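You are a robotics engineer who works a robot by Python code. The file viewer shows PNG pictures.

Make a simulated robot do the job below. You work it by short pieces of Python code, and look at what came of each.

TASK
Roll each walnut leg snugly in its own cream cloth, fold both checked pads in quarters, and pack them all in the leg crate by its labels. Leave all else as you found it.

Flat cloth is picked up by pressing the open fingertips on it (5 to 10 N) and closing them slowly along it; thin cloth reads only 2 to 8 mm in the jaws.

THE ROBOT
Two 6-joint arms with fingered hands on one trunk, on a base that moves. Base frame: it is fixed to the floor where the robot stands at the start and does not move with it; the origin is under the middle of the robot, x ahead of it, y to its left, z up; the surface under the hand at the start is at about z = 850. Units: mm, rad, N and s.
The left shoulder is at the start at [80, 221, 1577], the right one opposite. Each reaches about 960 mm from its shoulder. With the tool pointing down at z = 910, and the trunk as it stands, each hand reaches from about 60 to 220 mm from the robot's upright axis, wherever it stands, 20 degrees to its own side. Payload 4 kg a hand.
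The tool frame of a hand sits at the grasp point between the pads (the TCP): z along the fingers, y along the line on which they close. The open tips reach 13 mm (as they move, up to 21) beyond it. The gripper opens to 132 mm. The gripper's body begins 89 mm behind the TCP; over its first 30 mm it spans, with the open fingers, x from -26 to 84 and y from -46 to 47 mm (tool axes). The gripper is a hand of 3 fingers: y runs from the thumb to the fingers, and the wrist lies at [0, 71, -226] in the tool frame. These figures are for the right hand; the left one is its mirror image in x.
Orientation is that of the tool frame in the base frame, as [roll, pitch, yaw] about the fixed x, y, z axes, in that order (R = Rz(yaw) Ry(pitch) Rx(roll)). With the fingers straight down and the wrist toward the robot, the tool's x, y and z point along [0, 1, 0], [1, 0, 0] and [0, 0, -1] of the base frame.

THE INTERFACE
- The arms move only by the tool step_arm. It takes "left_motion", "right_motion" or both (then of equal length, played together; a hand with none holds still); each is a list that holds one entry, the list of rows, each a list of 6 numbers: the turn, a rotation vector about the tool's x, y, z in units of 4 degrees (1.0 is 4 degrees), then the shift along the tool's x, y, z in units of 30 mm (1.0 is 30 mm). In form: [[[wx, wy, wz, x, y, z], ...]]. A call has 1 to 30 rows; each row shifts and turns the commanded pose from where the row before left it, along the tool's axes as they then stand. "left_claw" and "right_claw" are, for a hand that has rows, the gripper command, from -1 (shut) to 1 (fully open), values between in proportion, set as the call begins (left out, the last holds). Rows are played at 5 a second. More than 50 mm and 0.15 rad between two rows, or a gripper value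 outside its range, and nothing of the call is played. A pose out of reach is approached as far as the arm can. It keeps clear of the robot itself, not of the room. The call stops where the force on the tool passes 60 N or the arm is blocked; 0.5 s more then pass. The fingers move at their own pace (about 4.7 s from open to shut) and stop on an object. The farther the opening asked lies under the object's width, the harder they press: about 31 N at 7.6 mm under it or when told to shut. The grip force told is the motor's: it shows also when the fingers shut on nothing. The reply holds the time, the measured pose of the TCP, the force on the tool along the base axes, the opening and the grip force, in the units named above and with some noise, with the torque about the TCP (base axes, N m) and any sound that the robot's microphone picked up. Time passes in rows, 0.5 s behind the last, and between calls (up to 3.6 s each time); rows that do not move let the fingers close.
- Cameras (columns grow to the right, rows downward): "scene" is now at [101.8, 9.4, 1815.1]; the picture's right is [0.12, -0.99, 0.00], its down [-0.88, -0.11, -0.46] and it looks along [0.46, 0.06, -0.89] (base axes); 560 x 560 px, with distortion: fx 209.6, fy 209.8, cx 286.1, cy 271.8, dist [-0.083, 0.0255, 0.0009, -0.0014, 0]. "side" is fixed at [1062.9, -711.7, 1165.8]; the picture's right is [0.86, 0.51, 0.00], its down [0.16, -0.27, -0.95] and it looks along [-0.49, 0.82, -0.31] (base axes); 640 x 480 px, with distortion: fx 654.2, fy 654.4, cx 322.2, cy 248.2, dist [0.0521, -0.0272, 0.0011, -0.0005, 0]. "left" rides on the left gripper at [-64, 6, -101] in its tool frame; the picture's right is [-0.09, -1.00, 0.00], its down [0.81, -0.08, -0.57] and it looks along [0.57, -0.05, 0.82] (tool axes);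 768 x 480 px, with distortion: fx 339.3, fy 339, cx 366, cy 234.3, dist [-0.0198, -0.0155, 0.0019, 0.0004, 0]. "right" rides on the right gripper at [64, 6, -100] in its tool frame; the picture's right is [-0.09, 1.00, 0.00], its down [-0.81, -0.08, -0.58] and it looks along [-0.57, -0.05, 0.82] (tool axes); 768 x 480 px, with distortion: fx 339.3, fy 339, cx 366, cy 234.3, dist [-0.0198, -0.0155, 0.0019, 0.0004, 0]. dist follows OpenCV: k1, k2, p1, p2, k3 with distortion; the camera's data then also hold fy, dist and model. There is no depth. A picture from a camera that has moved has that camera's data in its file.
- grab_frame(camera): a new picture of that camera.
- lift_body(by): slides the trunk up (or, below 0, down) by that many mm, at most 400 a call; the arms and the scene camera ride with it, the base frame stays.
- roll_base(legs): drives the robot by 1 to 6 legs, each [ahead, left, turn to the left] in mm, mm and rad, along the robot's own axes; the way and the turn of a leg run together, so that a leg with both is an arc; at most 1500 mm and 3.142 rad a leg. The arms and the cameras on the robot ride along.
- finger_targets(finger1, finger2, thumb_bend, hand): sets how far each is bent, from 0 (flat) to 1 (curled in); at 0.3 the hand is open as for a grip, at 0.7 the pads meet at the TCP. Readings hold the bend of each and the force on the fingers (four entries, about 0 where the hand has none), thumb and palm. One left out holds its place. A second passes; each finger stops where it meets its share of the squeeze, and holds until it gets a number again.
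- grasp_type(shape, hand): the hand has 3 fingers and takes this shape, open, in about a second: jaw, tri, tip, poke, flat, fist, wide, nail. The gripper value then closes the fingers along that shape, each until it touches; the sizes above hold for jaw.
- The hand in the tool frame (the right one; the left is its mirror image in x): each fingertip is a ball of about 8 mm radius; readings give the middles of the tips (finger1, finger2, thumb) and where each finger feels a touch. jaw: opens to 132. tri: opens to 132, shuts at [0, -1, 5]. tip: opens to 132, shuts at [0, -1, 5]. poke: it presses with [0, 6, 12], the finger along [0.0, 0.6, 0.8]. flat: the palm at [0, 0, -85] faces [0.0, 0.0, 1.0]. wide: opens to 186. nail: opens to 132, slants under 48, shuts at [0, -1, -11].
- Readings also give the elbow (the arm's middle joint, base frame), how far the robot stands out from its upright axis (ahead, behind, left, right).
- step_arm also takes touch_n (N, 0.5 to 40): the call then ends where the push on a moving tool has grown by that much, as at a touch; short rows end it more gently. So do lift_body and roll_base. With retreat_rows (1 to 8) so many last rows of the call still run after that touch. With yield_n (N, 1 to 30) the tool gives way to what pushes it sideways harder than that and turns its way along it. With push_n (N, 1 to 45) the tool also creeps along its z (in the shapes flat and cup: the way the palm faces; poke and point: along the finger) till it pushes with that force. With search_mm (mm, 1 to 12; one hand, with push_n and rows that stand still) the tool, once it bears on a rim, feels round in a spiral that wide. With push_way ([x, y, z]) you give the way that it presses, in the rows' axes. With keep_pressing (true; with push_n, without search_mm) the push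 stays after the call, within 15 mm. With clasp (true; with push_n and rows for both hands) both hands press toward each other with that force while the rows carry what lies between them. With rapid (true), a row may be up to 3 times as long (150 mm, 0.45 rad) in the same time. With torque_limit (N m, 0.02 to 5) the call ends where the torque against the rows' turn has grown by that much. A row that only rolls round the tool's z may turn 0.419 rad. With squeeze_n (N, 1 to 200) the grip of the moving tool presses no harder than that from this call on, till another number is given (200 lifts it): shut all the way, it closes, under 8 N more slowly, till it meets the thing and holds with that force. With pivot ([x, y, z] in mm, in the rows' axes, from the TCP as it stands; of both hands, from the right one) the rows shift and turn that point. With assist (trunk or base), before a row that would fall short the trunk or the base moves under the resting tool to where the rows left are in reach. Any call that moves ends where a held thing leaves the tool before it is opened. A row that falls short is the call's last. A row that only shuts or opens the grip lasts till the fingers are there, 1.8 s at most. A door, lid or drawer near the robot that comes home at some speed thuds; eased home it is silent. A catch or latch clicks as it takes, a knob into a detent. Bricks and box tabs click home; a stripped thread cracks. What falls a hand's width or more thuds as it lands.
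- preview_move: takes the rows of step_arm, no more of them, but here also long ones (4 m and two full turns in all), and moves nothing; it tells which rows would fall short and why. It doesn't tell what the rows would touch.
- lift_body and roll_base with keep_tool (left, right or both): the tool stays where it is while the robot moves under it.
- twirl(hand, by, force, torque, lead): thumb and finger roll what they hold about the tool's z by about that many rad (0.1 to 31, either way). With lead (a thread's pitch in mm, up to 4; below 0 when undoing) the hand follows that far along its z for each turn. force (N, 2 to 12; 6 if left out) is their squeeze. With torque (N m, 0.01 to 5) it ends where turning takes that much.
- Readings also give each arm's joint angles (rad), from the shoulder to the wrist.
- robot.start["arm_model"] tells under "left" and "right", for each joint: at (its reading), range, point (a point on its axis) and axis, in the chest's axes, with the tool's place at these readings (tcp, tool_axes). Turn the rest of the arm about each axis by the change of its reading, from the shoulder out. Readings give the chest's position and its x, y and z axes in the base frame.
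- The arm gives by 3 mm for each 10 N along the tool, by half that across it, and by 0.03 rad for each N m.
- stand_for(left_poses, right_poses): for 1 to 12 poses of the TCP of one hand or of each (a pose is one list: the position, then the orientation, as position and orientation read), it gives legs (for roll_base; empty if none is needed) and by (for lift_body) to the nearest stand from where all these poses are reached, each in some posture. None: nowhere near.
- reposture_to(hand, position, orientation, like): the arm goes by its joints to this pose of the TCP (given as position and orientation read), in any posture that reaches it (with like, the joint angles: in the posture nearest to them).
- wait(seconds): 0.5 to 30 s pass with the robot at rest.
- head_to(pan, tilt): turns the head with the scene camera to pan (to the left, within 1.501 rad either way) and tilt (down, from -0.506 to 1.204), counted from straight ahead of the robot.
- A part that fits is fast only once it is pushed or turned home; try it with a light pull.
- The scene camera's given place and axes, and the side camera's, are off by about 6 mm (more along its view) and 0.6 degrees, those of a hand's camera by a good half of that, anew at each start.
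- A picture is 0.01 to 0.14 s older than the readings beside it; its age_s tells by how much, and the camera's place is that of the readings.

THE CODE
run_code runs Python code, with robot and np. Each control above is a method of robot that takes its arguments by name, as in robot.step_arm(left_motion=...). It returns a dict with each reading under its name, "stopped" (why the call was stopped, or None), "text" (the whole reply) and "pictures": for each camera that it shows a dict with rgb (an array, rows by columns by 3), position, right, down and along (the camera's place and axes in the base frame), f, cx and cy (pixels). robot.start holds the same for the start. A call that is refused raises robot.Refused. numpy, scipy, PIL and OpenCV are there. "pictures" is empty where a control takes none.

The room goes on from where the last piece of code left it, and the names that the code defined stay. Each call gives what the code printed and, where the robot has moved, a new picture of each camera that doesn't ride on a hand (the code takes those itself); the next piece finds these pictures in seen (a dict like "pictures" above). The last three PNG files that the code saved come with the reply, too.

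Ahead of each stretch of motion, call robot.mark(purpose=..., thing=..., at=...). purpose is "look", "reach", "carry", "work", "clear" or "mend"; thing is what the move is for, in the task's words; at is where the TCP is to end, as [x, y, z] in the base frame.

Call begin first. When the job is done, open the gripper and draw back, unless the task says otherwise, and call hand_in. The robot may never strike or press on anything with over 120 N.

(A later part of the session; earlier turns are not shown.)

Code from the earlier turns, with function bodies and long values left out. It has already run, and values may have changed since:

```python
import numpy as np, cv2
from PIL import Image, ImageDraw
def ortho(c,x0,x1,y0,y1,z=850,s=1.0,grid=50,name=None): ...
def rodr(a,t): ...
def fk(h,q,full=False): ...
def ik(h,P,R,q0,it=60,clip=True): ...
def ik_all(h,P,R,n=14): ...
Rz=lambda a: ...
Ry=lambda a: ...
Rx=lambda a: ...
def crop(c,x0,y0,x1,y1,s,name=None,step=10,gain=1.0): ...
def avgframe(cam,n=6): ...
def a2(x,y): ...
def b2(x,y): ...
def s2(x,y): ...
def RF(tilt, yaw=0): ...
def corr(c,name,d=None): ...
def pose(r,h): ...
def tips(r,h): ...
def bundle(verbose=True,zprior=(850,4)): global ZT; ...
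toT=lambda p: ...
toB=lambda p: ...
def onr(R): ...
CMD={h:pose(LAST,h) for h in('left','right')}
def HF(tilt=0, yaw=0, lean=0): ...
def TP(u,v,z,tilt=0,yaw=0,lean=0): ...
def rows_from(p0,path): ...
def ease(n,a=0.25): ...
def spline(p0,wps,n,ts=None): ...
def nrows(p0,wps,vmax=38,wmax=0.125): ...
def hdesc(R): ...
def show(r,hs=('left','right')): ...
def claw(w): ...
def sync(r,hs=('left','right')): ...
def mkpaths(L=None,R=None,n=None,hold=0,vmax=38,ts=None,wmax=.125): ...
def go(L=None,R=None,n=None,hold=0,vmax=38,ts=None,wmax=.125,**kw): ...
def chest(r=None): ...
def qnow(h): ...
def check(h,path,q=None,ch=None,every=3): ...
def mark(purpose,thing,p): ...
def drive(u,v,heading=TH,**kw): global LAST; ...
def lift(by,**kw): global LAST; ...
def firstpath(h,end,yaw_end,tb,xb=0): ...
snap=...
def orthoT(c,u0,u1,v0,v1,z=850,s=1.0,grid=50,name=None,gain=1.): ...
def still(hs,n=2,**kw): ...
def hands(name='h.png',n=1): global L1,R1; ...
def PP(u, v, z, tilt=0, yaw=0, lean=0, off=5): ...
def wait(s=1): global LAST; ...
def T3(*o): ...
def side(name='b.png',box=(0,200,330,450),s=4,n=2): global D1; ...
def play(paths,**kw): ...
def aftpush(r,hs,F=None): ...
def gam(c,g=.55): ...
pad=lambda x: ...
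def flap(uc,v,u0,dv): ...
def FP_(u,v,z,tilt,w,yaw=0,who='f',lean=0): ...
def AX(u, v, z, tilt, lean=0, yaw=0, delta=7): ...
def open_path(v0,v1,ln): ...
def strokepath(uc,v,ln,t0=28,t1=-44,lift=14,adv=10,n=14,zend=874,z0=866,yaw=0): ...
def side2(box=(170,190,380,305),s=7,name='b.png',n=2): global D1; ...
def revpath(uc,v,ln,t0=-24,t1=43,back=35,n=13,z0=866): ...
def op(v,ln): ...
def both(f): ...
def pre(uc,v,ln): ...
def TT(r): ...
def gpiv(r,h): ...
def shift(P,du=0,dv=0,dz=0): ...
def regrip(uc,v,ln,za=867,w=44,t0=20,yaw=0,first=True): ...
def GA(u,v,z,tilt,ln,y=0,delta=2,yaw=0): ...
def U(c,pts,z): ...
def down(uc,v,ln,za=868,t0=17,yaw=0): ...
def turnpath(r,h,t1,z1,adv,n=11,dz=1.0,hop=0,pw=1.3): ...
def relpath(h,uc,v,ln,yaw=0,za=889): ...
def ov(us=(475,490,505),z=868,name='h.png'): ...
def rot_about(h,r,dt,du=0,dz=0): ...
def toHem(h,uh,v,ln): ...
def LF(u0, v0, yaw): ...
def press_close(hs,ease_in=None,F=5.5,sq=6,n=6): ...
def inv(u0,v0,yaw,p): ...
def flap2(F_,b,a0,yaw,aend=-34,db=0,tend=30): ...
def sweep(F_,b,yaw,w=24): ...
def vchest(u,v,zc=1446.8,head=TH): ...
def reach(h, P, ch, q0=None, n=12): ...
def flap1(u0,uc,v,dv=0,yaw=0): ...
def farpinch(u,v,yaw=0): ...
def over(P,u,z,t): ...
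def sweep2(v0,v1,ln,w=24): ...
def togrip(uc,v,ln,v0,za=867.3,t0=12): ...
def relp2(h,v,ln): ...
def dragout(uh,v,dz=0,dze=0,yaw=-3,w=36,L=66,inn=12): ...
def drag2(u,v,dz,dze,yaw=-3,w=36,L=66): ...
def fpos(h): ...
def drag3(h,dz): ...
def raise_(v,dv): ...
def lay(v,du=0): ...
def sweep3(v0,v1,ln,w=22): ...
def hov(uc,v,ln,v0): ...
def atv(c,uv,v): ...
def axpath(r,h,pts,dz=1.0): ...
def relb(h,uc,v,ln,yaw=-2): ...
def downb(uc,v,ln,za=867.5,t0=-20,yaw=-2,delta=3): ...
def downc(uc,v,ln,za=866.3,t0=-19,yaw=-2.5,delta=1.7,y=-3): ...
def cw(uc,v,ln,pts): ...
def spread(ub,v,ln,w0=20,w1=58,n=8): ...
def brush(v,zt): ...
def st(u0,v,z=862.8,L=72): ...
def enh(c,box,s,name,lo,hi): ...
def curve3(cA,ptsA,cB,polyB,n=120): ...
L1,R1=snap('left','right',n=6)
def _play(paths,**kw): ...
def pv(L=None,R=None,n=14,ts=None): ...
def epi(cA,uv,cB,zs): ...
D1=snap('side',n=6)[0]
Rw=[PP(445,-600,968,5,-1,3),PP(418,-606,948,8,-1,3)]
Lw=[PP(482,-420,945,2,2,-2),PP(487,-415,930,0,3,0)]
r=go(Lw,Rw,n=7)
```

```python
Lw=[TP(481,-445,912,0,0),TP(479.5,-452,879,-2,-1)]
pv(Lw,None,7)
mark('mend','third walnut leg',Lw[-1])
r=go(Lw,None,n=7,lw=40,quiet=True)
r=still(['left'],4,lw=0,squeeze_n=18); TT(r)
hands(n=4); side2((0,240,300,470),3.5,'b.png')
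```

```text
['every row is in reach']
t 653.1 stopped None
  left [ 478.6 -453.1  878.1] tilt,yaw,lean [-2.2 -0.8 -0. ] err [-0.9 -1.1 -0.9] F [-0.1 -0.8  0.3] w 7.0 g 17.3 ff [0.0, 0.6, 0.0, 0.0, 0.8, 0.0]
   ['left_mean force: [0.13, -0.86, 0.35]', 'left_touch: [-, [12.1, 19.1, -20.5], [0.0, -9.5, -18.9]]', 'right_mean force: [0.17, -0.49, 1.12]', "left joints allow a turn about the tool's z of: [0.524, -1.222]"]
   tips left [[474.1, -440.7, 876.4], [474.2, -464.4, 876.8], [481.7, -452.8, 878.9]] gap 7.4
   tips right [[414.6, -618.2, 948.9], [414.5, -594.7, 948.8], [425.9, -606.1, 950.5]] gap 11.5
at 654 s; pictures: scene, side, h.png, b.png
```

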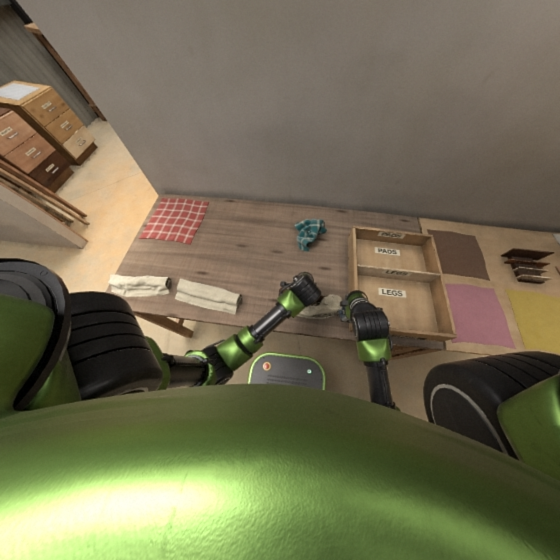

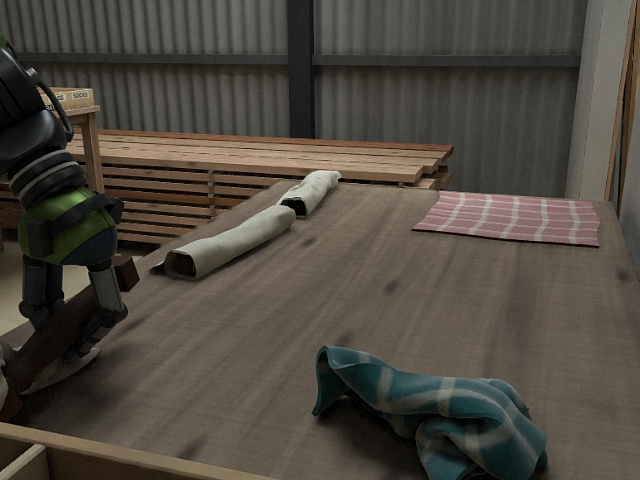

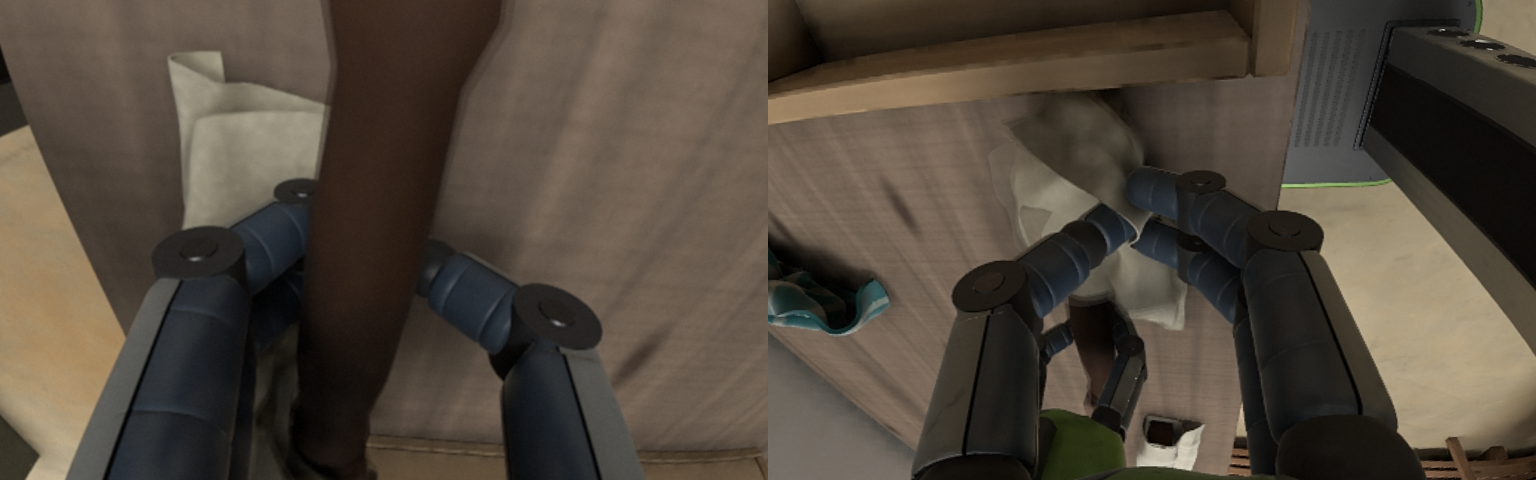

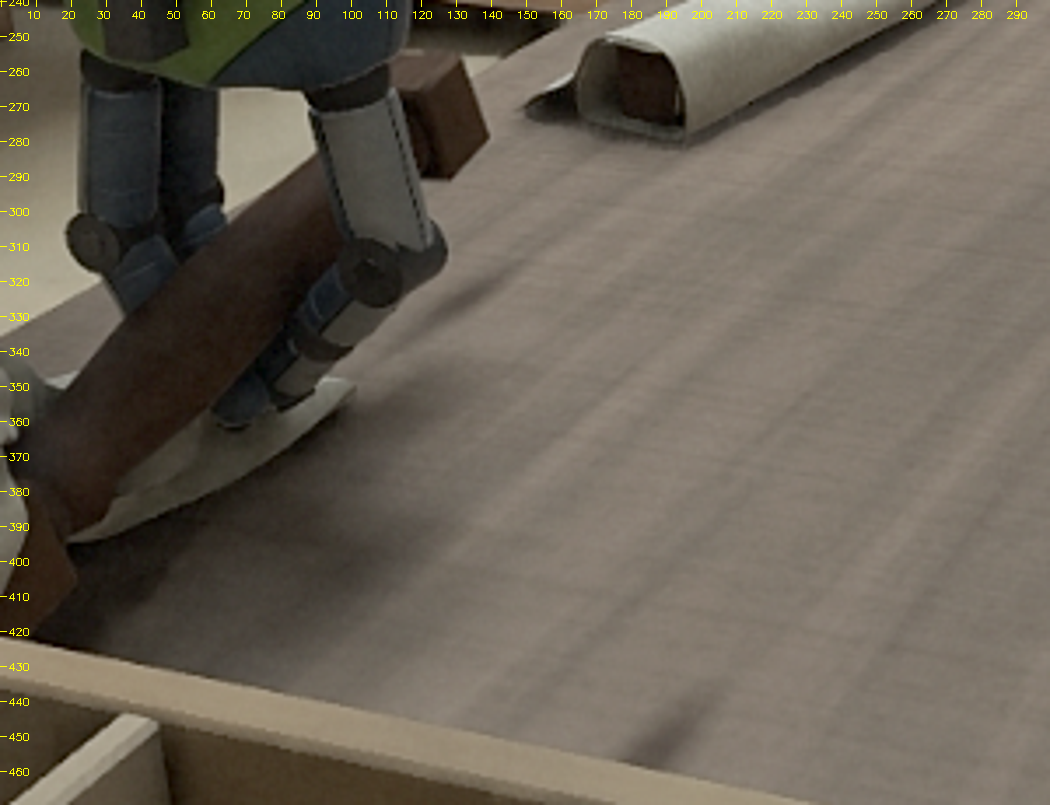

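```python
hands(n=1); D1=snap('side',n=3)[0]; S=snap('scene',n=6)[0]
crop(gam(D1,.55),0,240,160,440,5,'b.png')
Image.fromarray(orthoT(S,340,620,-660,-320,865,3.2,20,gain=1.15)).save('a.png')
```

```text
at 655 s; pictures: h.png, b.png, a.png
```

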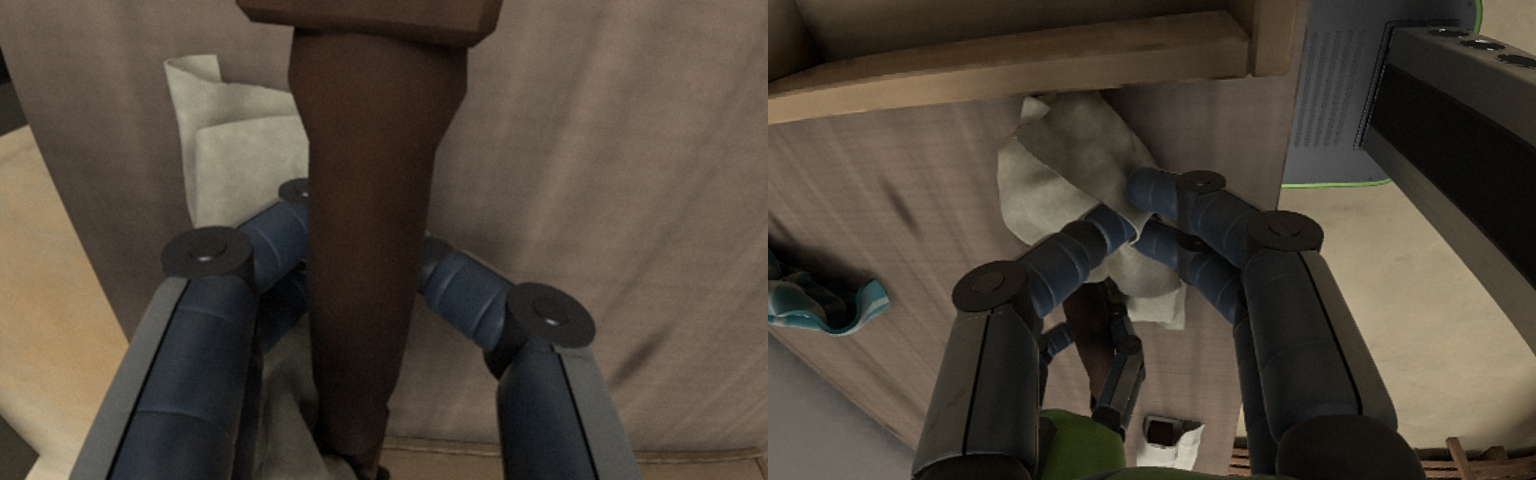

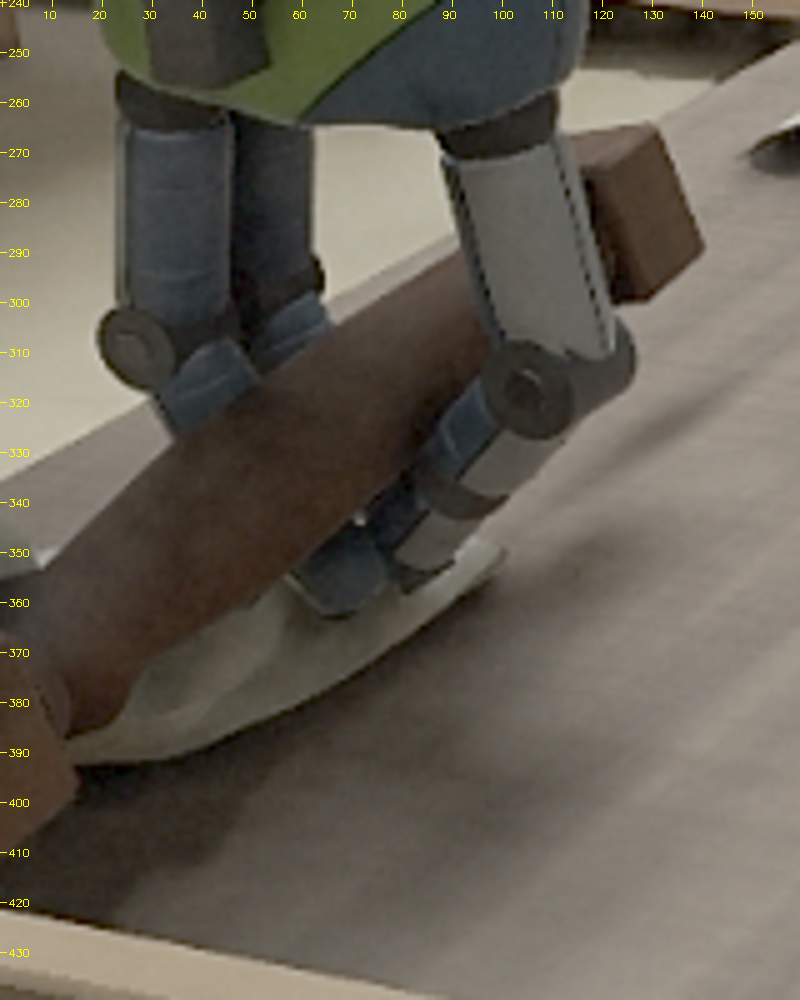

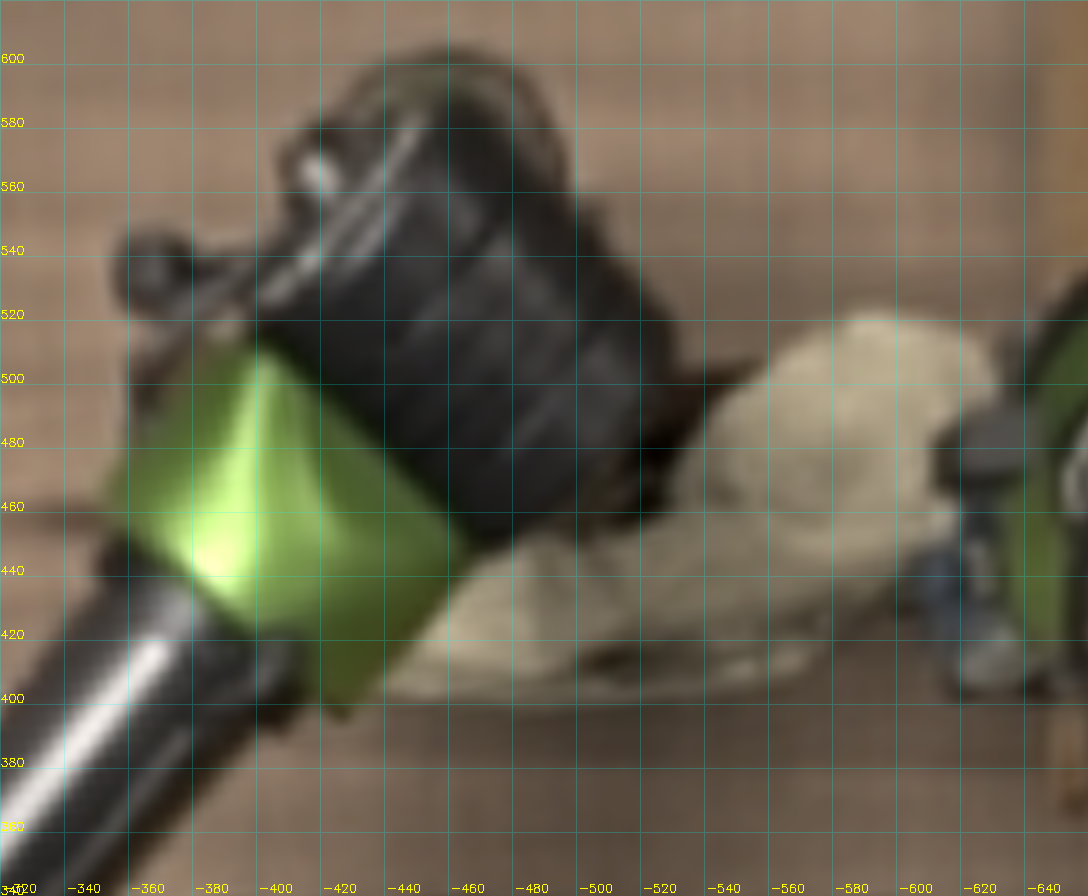

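```python
mark('mend','third walnut leg',TP(479,-452,888))
r=go(TP(479,-452,868,-2,-1),None,n=7,lw=38,squeeze_n=40,quiet=True)
r=go(TP(479,-452,905,-2,-1),None,n=4,quiet=True)
r=go(TP(479,-452,899,-2,-1),None,n=4,lw=14,quiet=True)
hands(n=1); side2((0,240,300,470),3.5,'b.png',n=1)
show(r); TT(r)
```

```text
t 660.1 stopped None
  left [ 478.2 -452.8  898.4] tilt,yaw,lean [-2.1 -0.8 -0. ] err [-0.8 -0.8 -0.6] F [ 0.  -0.8  0.2] w 13.3 g 0.0 ff [0.0, 0.0, 0.0, 0.1, 0.0, 0.0]
  right [ 417.7 -606.6  953.8] tilt,yaw,lean [ 8.  -0.8  3. ] err [ 0.4 -0.3  0.9] F [ 0.2 -0.7  1.1] w 0.0 g 6.2 ff [0.0, 0.1, 0.0, 0.0, 0.1, 0.0]
   ["left joints allow a turn about the tool's z of: [0.524, -1.047]"]
   tips left [[463.8, -440.9, 894.0], [464.4, -464.7, 894.7], [493.7, -452.6, 894.4]] gap 29.5
   tips right [[414.5, -618.2, 948.9], [414.4, -594.7, 948.8], [425.8, -606.0, 950.5]] gap 11.5
at 660 s; pictures: scene, side, h.png, b.png
```

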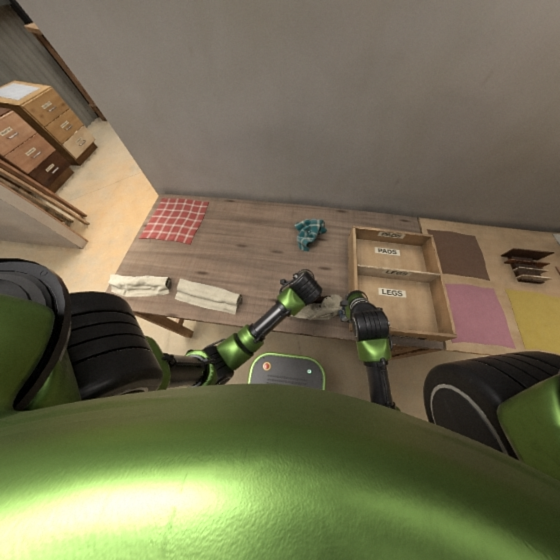

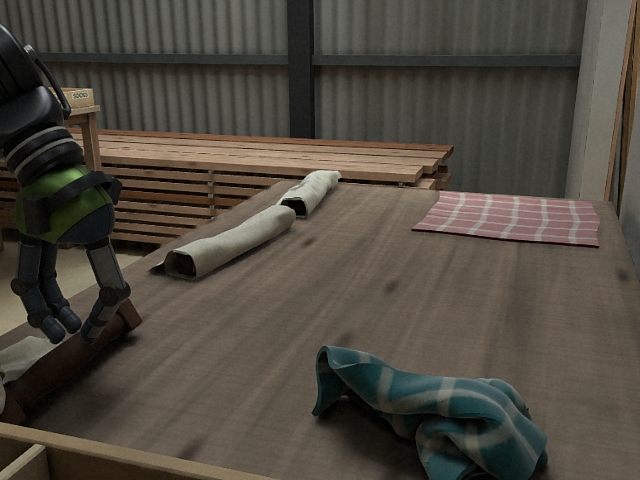

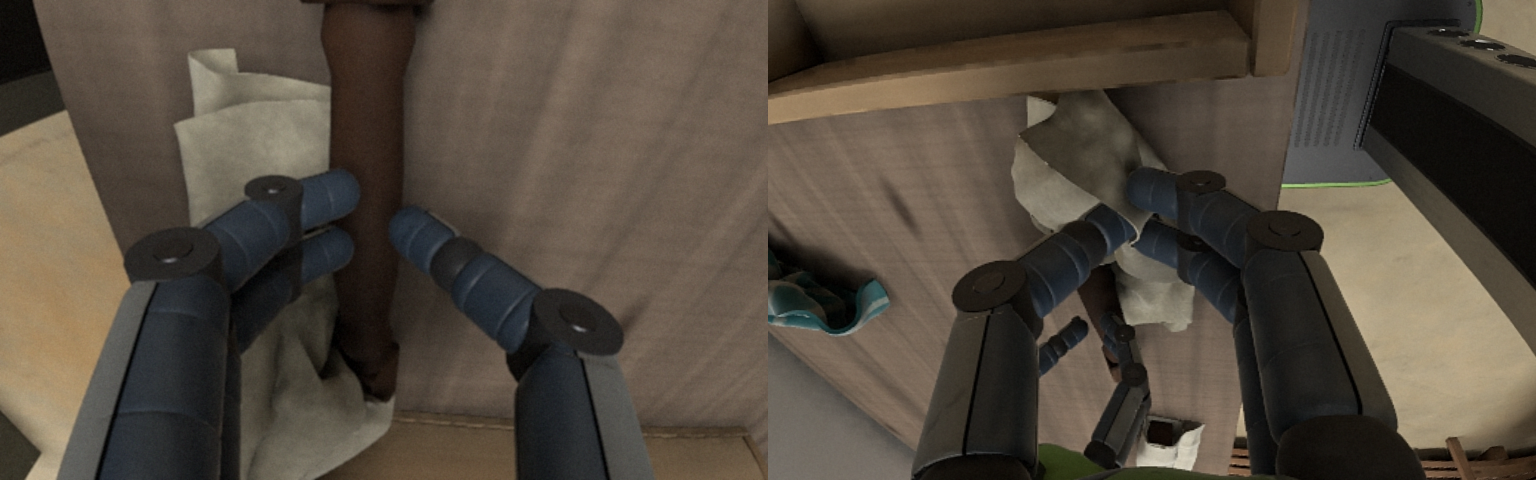

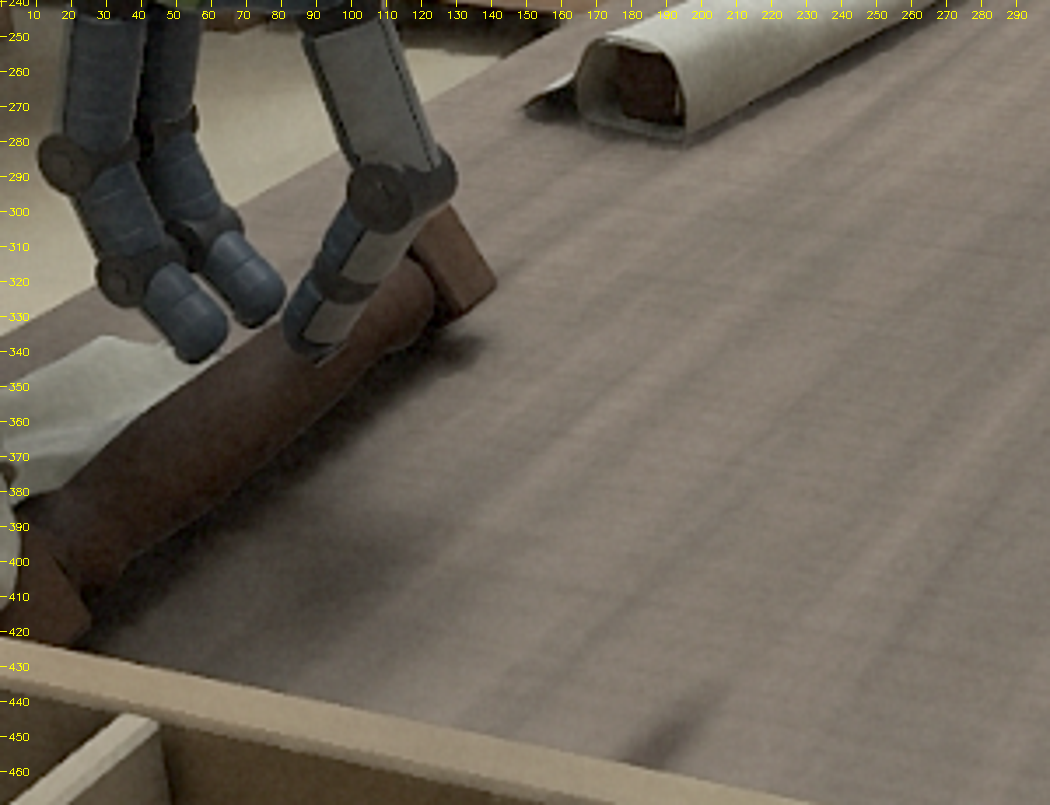

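```python
mark('mend','third walnut leg',TP(482,-380,886))
r=go(TP(479.5,-452,890,-1,0),None,n=3,push_n=16,keep_pressing=True); TT(r); aftpush(r,['left'],16)
r=go(None,[PP(445,-614,935,4,-1,2),PP(480,-620,905,0,-1,0)],n=6,squeeze_n=28,rw=0); show(r)
hands(n=1); side2((0,240,300,470),3.5,'b.png',n=1)
```

```text
t 661.3 stopped None
  left [ 478.4 -453.4  888.4] tilt,yaw,lean [-1.   0.1 -0. ] err [-1.1 -1.4 -1.6] F [-3.2  0.5 16.4] w 16.6 g 5.1 ff [9.2, 7.5, 0.1, 0.1, 6.1, 0.1]
   ['left_still pressing with: 16', 'left_touch: [[-12.0, 12.9, 8.9], [10.5, 11.9, 8.7], [-0.3, -10.9, 6.7]]', "left joints allow a turn about the tool's z of: [0.524, -1.222]"]
   tips left [[461.2, -441.6, 882.8], [462.9, -465.5, 884.1], [494.7, -453.0, 884.5]] gap 32.6
   tips right [[413.2, -618.1, 949.0], [413.1, -594.6, 948.9], [424.5, -605.9, 950.6]] gap 11.5
t 664.0 stopped None
  right [ 480.6 -619.5  910.6] tilt,yaw,lean [ 0.1 -0.9 -0. ] err [0.6 0.5 0.6] F [-0.5 -0.3  1.4] w 0.0 g 28.2 ff [0.1, 0.0, 0.1, 0.0, 0.1, 0.0]
   ['left_still pressing with: 16', 'left_touch: [[-13.0, 12.2, 8.7], [11.1, 12.2, 9.4], [0.3, -11.4, 6.5]]', "right joints allow a turn about the tool's z of: [1.571, 0.0]"]
t 664.0 stopped None
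  left [ 478.6 -453.4  887.9] tilt,yaw,lean [-1.   0.1 -0. ] err [0.3 0.1 4.3] F [-2.   0.2 15.3] w 18.7 g 4.8 ff [9.1, 6.4, 0.1, 0.2, 7.2, 0.0]
  right [ 480.6 -619.5  910.6] tilt,yaw,lean [ 0.1 -0.9 -0. ] err [0.6 0.5 0.6] F [-0.5 -0.3  1.4] w 0.0 g 28.2 ff [0.1, 0.0, 0.1, 0.0, 0.1, 0.0]
   ['left_still pressing with: 16', 'left_touch: [[-13.0, 12.2, 8.7], [11.1, 12.2, 9.4], [0.3, -11.4, 6.5]]', "right joints allow a turn about the tool's z of: [1.571, 0.0]"]
at 664 s; pictures: scene, side, h.png, b.png
```

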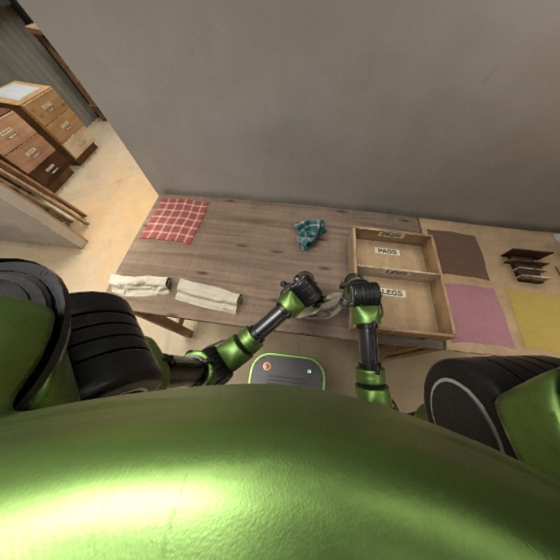

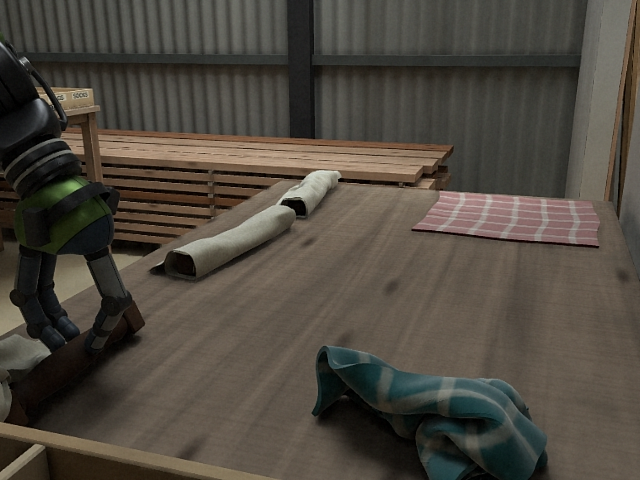

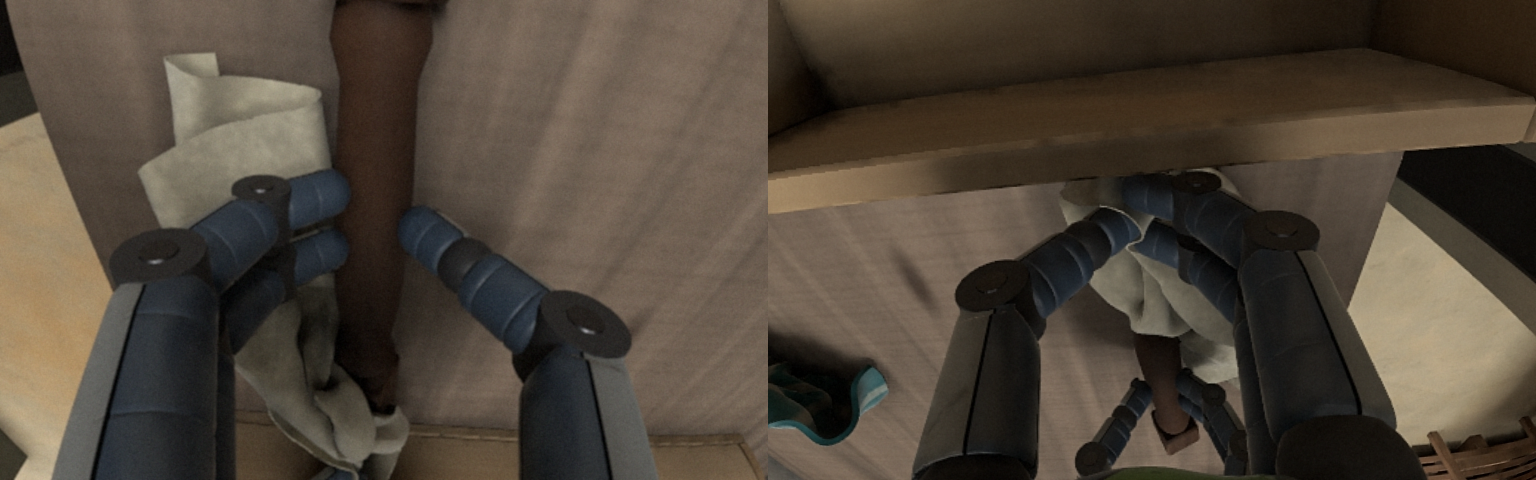

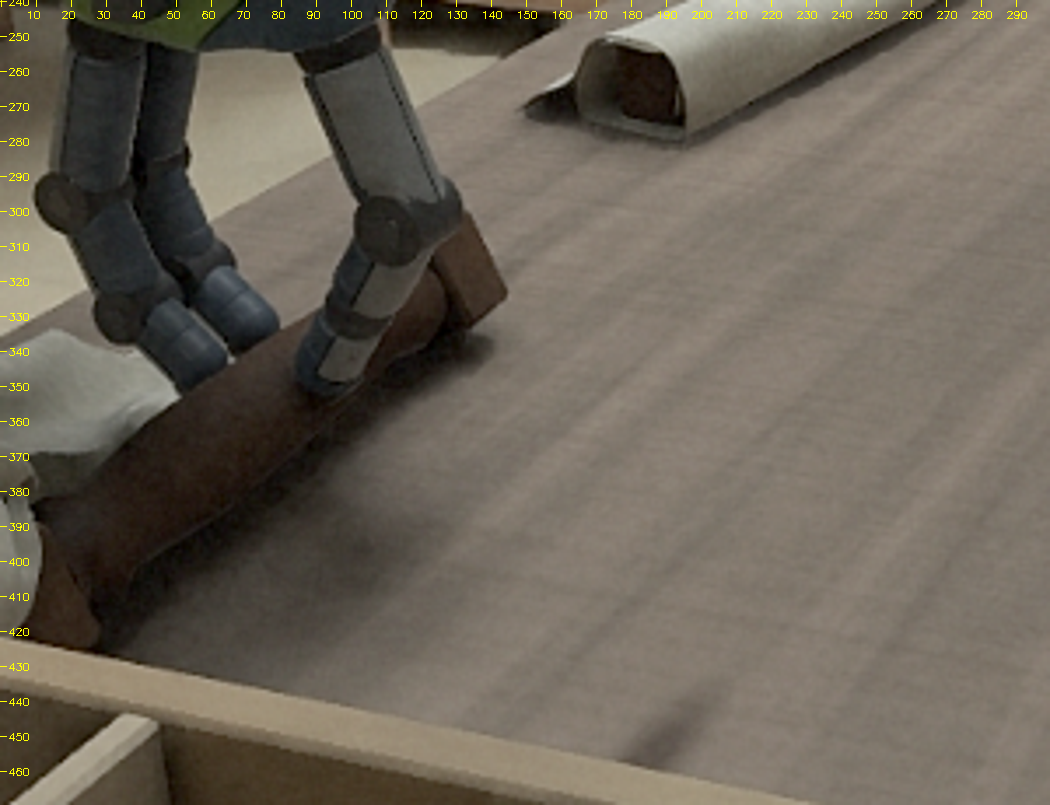

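```python
def slide(dv,du=0,n=6,F=16):
    r=go(shift(CMD['left'],du,dv,0),None,n=n,push_n=F,keep_pressing=True,quiet=True)
    c=CMD['left']; aftpush(r,['left'],F); CMD['left']=(np.r_[c[0][:2],CMD['left'][0][2]],c[1]); show(r); return r
mark('mend','third walnut leg',shift(CMD['left'],10,100))
r=slide(55,6)
fr=toT(r['right_wrist_force'])
if not r['stopped'] and np.linalg.norm(fr)<15: r=slide(35,4,n=5)
hands(n=1); side2((0,240,300,470),3.5,'b.png',n=1)
```

```text
t 665.7 stopped None
  left [ 486.2 -401.2  887.8] tilt,yaw,lean [-0.9  0.1 -0.2] err [ 1.9 -2.7  4.8] F [ 1.  -6.1 15.7] w 18.7 g 5.2 ff [9.6, 5.9, 0.0, 0.1, 7.7, 0.1]
  right [ 480.5 -620.4  910.4] tilt,yaw,lean [ 0.1 -0.9 -0. ] err [ 0.5 -0.4  0.4] F [-0.1 -0.2  0.6] w 0.0 g 27.8 ff [0.1, 0.0, 0.0, 0.1, 0.0, 0.0]
   ['left_still pressing with: 16', 'left_touch: [[-12.5, 13.6, 9.2], [10.7, 11.7, 9.1], [-0.2, -12.3, 7.2]]', "left joints allow a turn about the tool's z of: [0.349, -1.222]"]
t 667.2 stopped None
  left [ 489.8 -365.9  885.2] tilt,yaw,lean [-0.8  0.1 -0.2] err [ 1.5 -2.5  4.8] F [ 0.7 -5.9 10.7] w 18.2 g 4.2 ff [4.0, 4.0, 0.1, 0.1, 8.3, 0.0]
  right [ 480.7 -620.2  910.4] tilt,yaw,lean [ 0.1 -0.9 -0. ] err [ 0.7 -0.2  0.4] F [0.4 1.1 0.4] w 0.0 g 27.9 ff [0.1, 0.0, 0.0, 0.0, 0.0, 0.1]
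   ['left_still pressing with: 16', 'left_touch: [[-11.7, 11.5, 9.0], [11.8, 10.1, 7.7], [-0.5, -12.1, 7.5]]', "left joints allow a turn about the tool's z of: [0.175, -1.396]"]
at 667 s; pictures: scene, side, h.png, b.png
```

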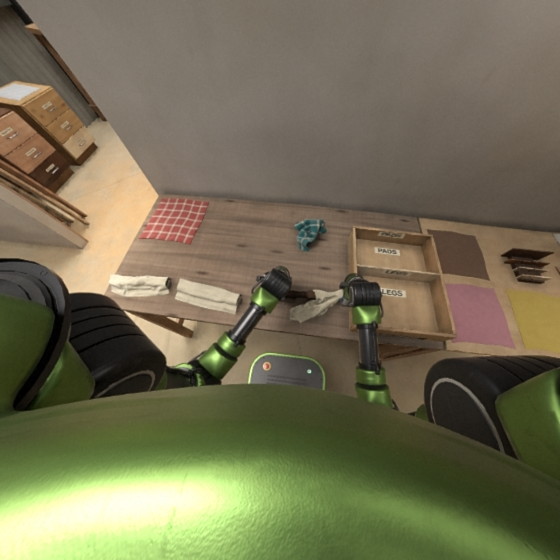

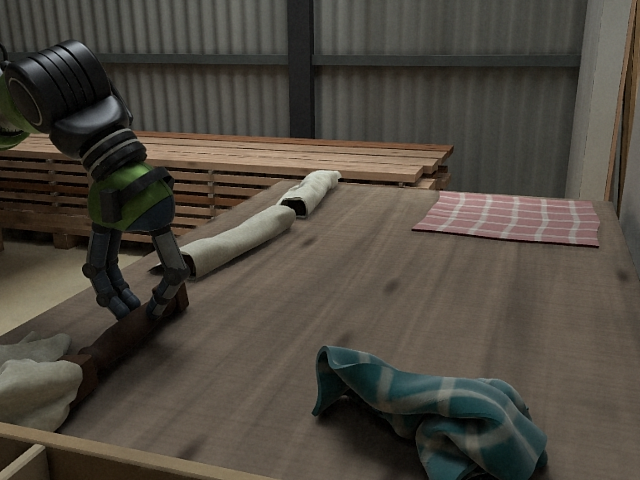

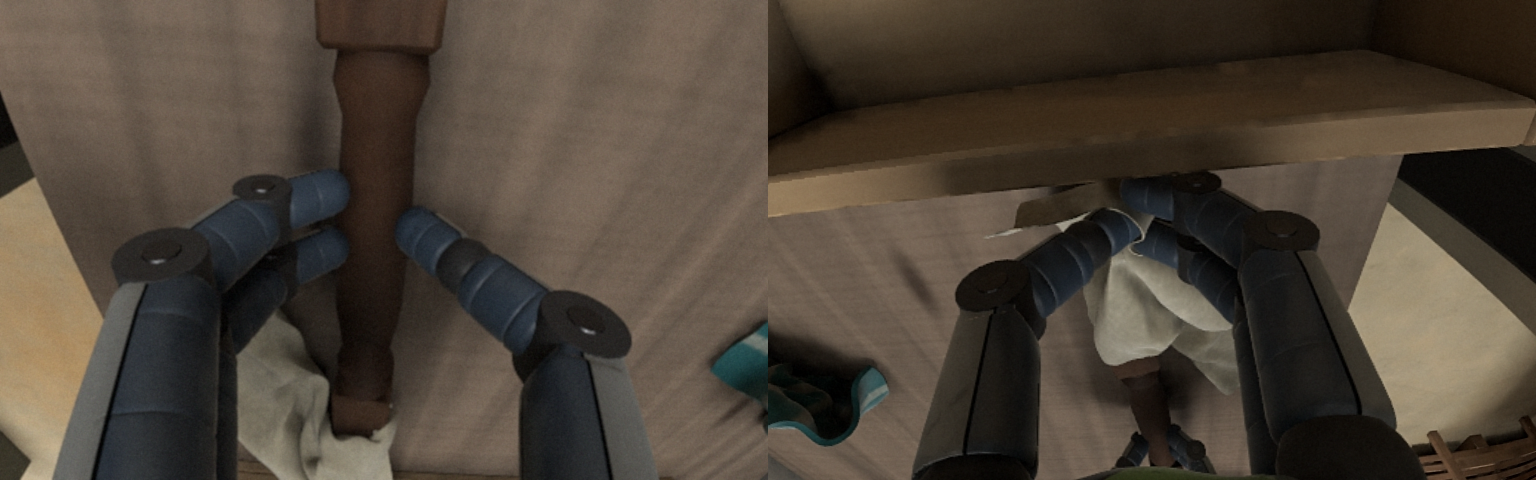

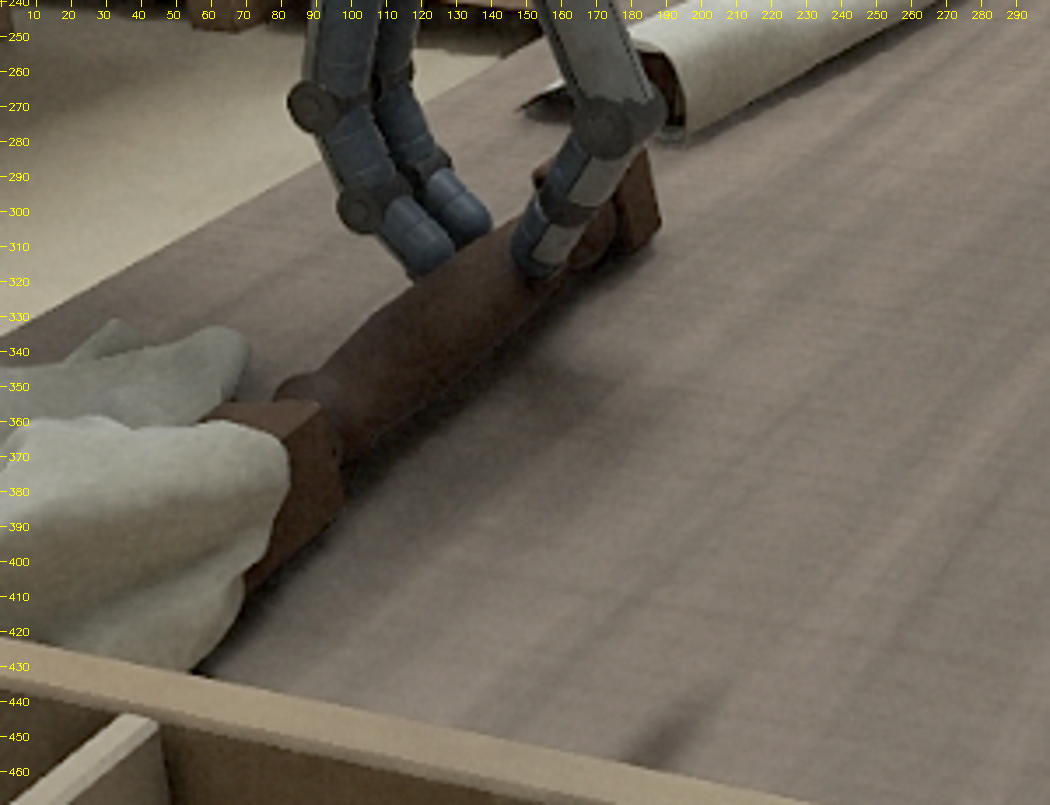

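```python
mark('mend','third walnut leg',shift(CMD['left'],8,45))
r=slide(22,4,n=5,F=20)
fr=toT(r['right_wrist_force'])
if not r['stopped'] and np.linalg.norm(fr)<20: r=slide(22,4,n=5,F=20)
hands(n=1); side2((0,240,300,470),3.5,'b.png',n=1)
```

```text
t 668.7 stopped None
  left [ 493.1 -345.5  880.6] tilt,yaw,lean [-0.8  0.2 -0.4] err [ 0.8 -4.1  6. ] F [-3.  -9.9 16.8] w 20.0 g 5.0 ff [7.5, 7.5, 0.0, 0.1, 10.1, 0.0]
  right [ 480.2 -619.9  910.2] tilt,yaw,lean [ 0.2 -0.9  0.1] err [0.2 0.1 0.2] F [0.8 3.  0. ] w 0.0 g 28.1 ff [0.1, 0.0, 0.0, 0.0, 0.0, 0.1]
   ['left_still pressing with: 20', 'left_touch: [[-11.8, 13.7, 7.9], [11.2, 12.3, 8.1], [0.1, -12.4, 6.7]]', "left joints allow a turn about the tool's z of: [0.175, -1.396]"]
t 670.4 stopped None
  left [ 496.3 -320.7  872.7] tilt,yaw,lean [-1.   0.1 -0.1] err [-0.  -1.3  6. ] F [-0.5 -4.9  5. ] w 19.8 g 9.7 ff [5.7, 7.2, 0.1, 0.1, 12.1, 0.1]
  right [ 480.9 -619.8  910.4] tilt,yaw,lean [ 0.1 -0.9 -0. ] err [0.9 0.2 0.4] F [0.8 2.1 0. ] w 0.0 g 27.5 ff [0.0, 0.1, 0.0, 0.0, 0.0, 0.1]
   ['left_still pressing with: 20', 'left_touch: [[-10.3, 14.9, 5.6], [12.7, 16.8, 5.2], [0.5, -12.5, 4.8]]', "left joints allow a turn about the tool's z of: [0.175, -1.396]"]
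at 670 s; pictures: scene, side, h.png, b.png
```

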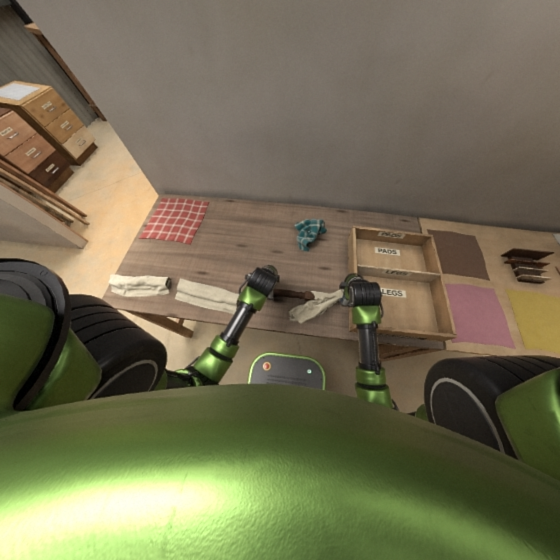

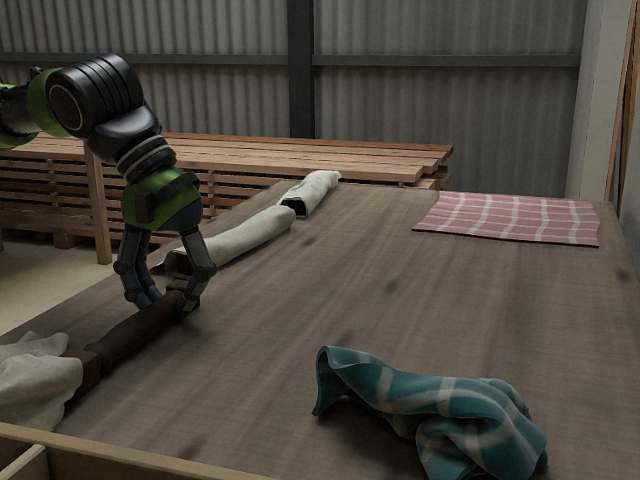

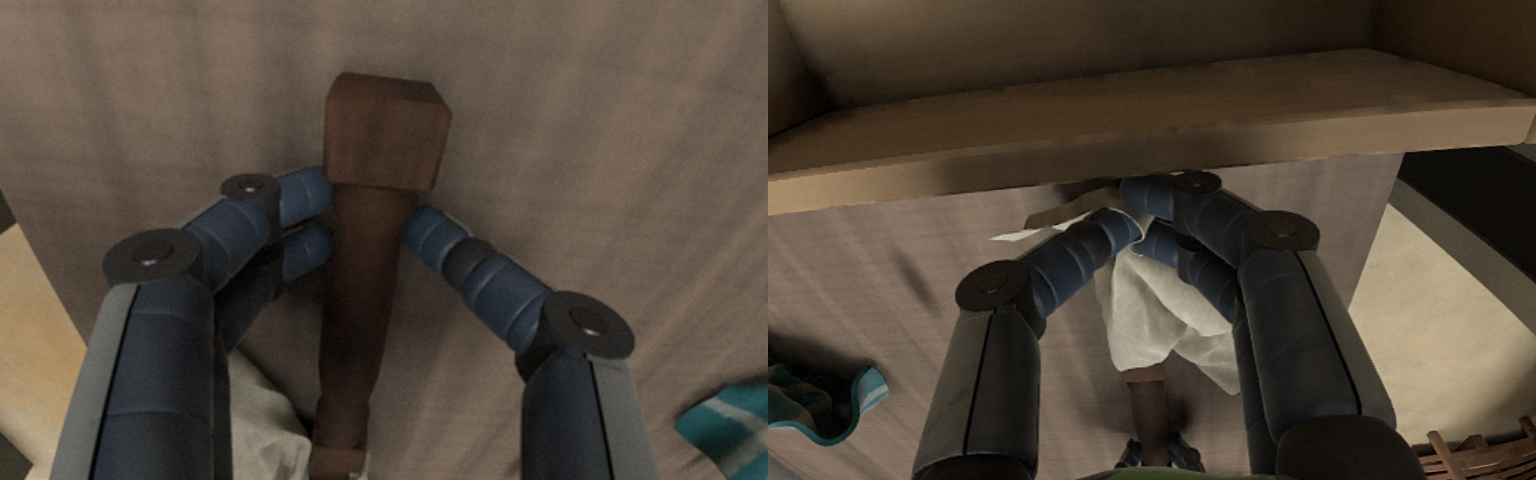

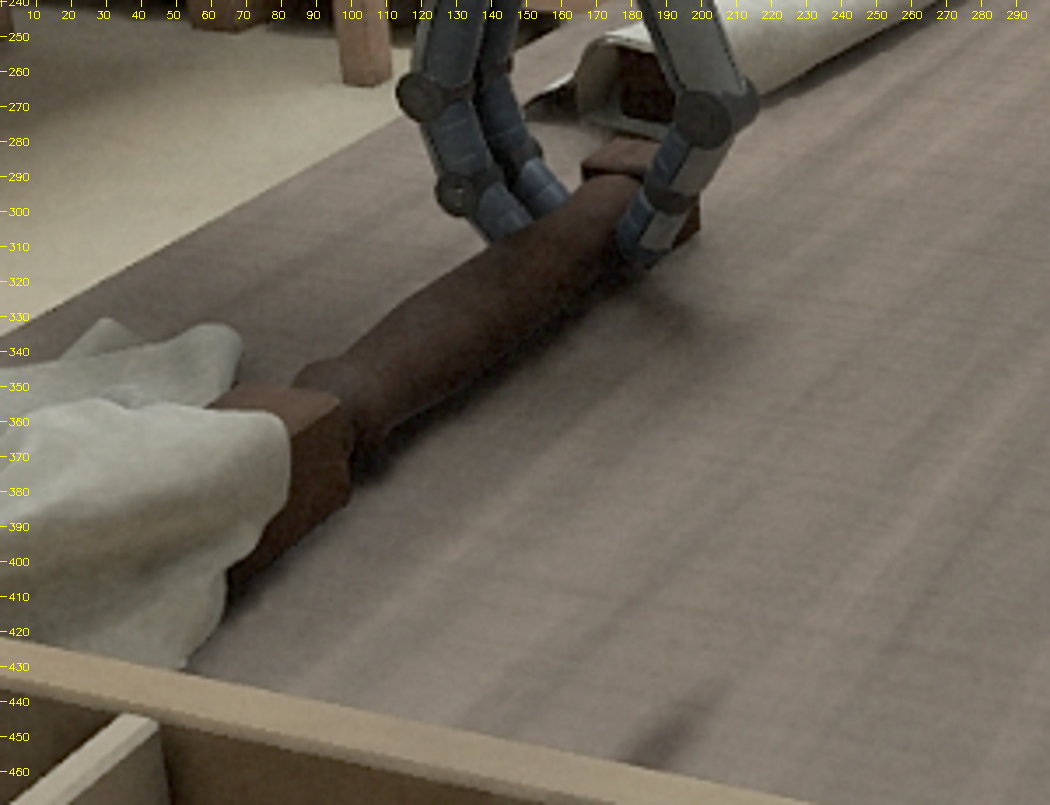

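```python
r=still(['left'],3,push_n=3,lw=0,squeeze_n=24); aftpush(r,['left'],3); TT(r)
mark('mend','third walnut leg',shift(CMD['left'],5,35))
r=go(shift(CMD['left'],5,35,0),None,n=8,touch_n=25); show(r)
hands(n=1); side2((0,240,300,470),3.5,'b.png',n=1)
```

```text
t 671.6 stopped None
  left [ 496.3 -319.6  872.6] tilt,yaw,lean [-1.1  0.  -0. ] err [ 0.  -0.2  5.9] F [ 0.6 -3.6  2.3] w 20.0 g 19.7 ff [10.3, 10.6, 0.0, 0.0, 20.7, 0.0]
   ['left_mean force: [0.67, -4.36, 3.89]', 'left_touch: [[-10.7, 15.2, 5.4], [11.9, 16.4, 5.9], [-0.3, -12.0, 4.8]]', 'right_mean force: [0.36, 1.86, 0.06]', "left joints allow a turn about the tool's z of: [0.175, -1.396]"]
   tips left [[475.8, -308.0, 867.1], [475.3, -330.9, 867.6], [515.9, -318.8, 868.0]] gap 40.3
   tips right [[479.2, -631.2, 907.3], [477.3, -608.0, 905.1], [486.5, -619.8, 907.5]] gap 8.2
t 673.7 stopped None
  left [ 501.6 -287.4  873. ] tilt,yaw,lean [-1.  -0.2 -0.3] err [ 0.3 -2.9  1.3] F [ -1.  -11.6   2.9] w 20.5 g 23.4 ff [12.5, 15.8, 0.0, 0.1, 28.1, 0.0]
   ['left_touch: [[-11.8, 14.8, 6.3], [11.6, 16.9, 6.8], [-0.6, -11.5, 4.0]]', "left joints allow a turn about the tool's z of: [0.0, -1.571]"]
t 673.7 stopped None
  left [ 501.6 -287.4  873. ] tilt,yaw,lean [-1.  -0.2 -0.3] err [ 0.3 -2.9  1.3] F [ -1.  -11.6   2.9] w 20.5 g 23.4 ff [12.5, 15.8, 0.0, 0.1, 28.1, 0.0]
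  right [ 481.2 -617.2  909.9] tilt,yaw,lean [ 0.1 -0.8  0.4] err [ 1.2  2.8 -0.1] F [ 0.4  9.5 -0.8] w 0.0 g 27.4 ff [0.0, 0.1, 0.1, 0.0, 0.0, 0.1]
   ['left_touch: [[-11.8, 14.8, 6.3], [11.6, 16.9, 6.8], [-0.6, -11.5, 4.0]]', "left joints allow a turn about the tool's z of: [0.0, -1.571]"]
at 674 s; pictures: scene, side, h.png, b.png
```

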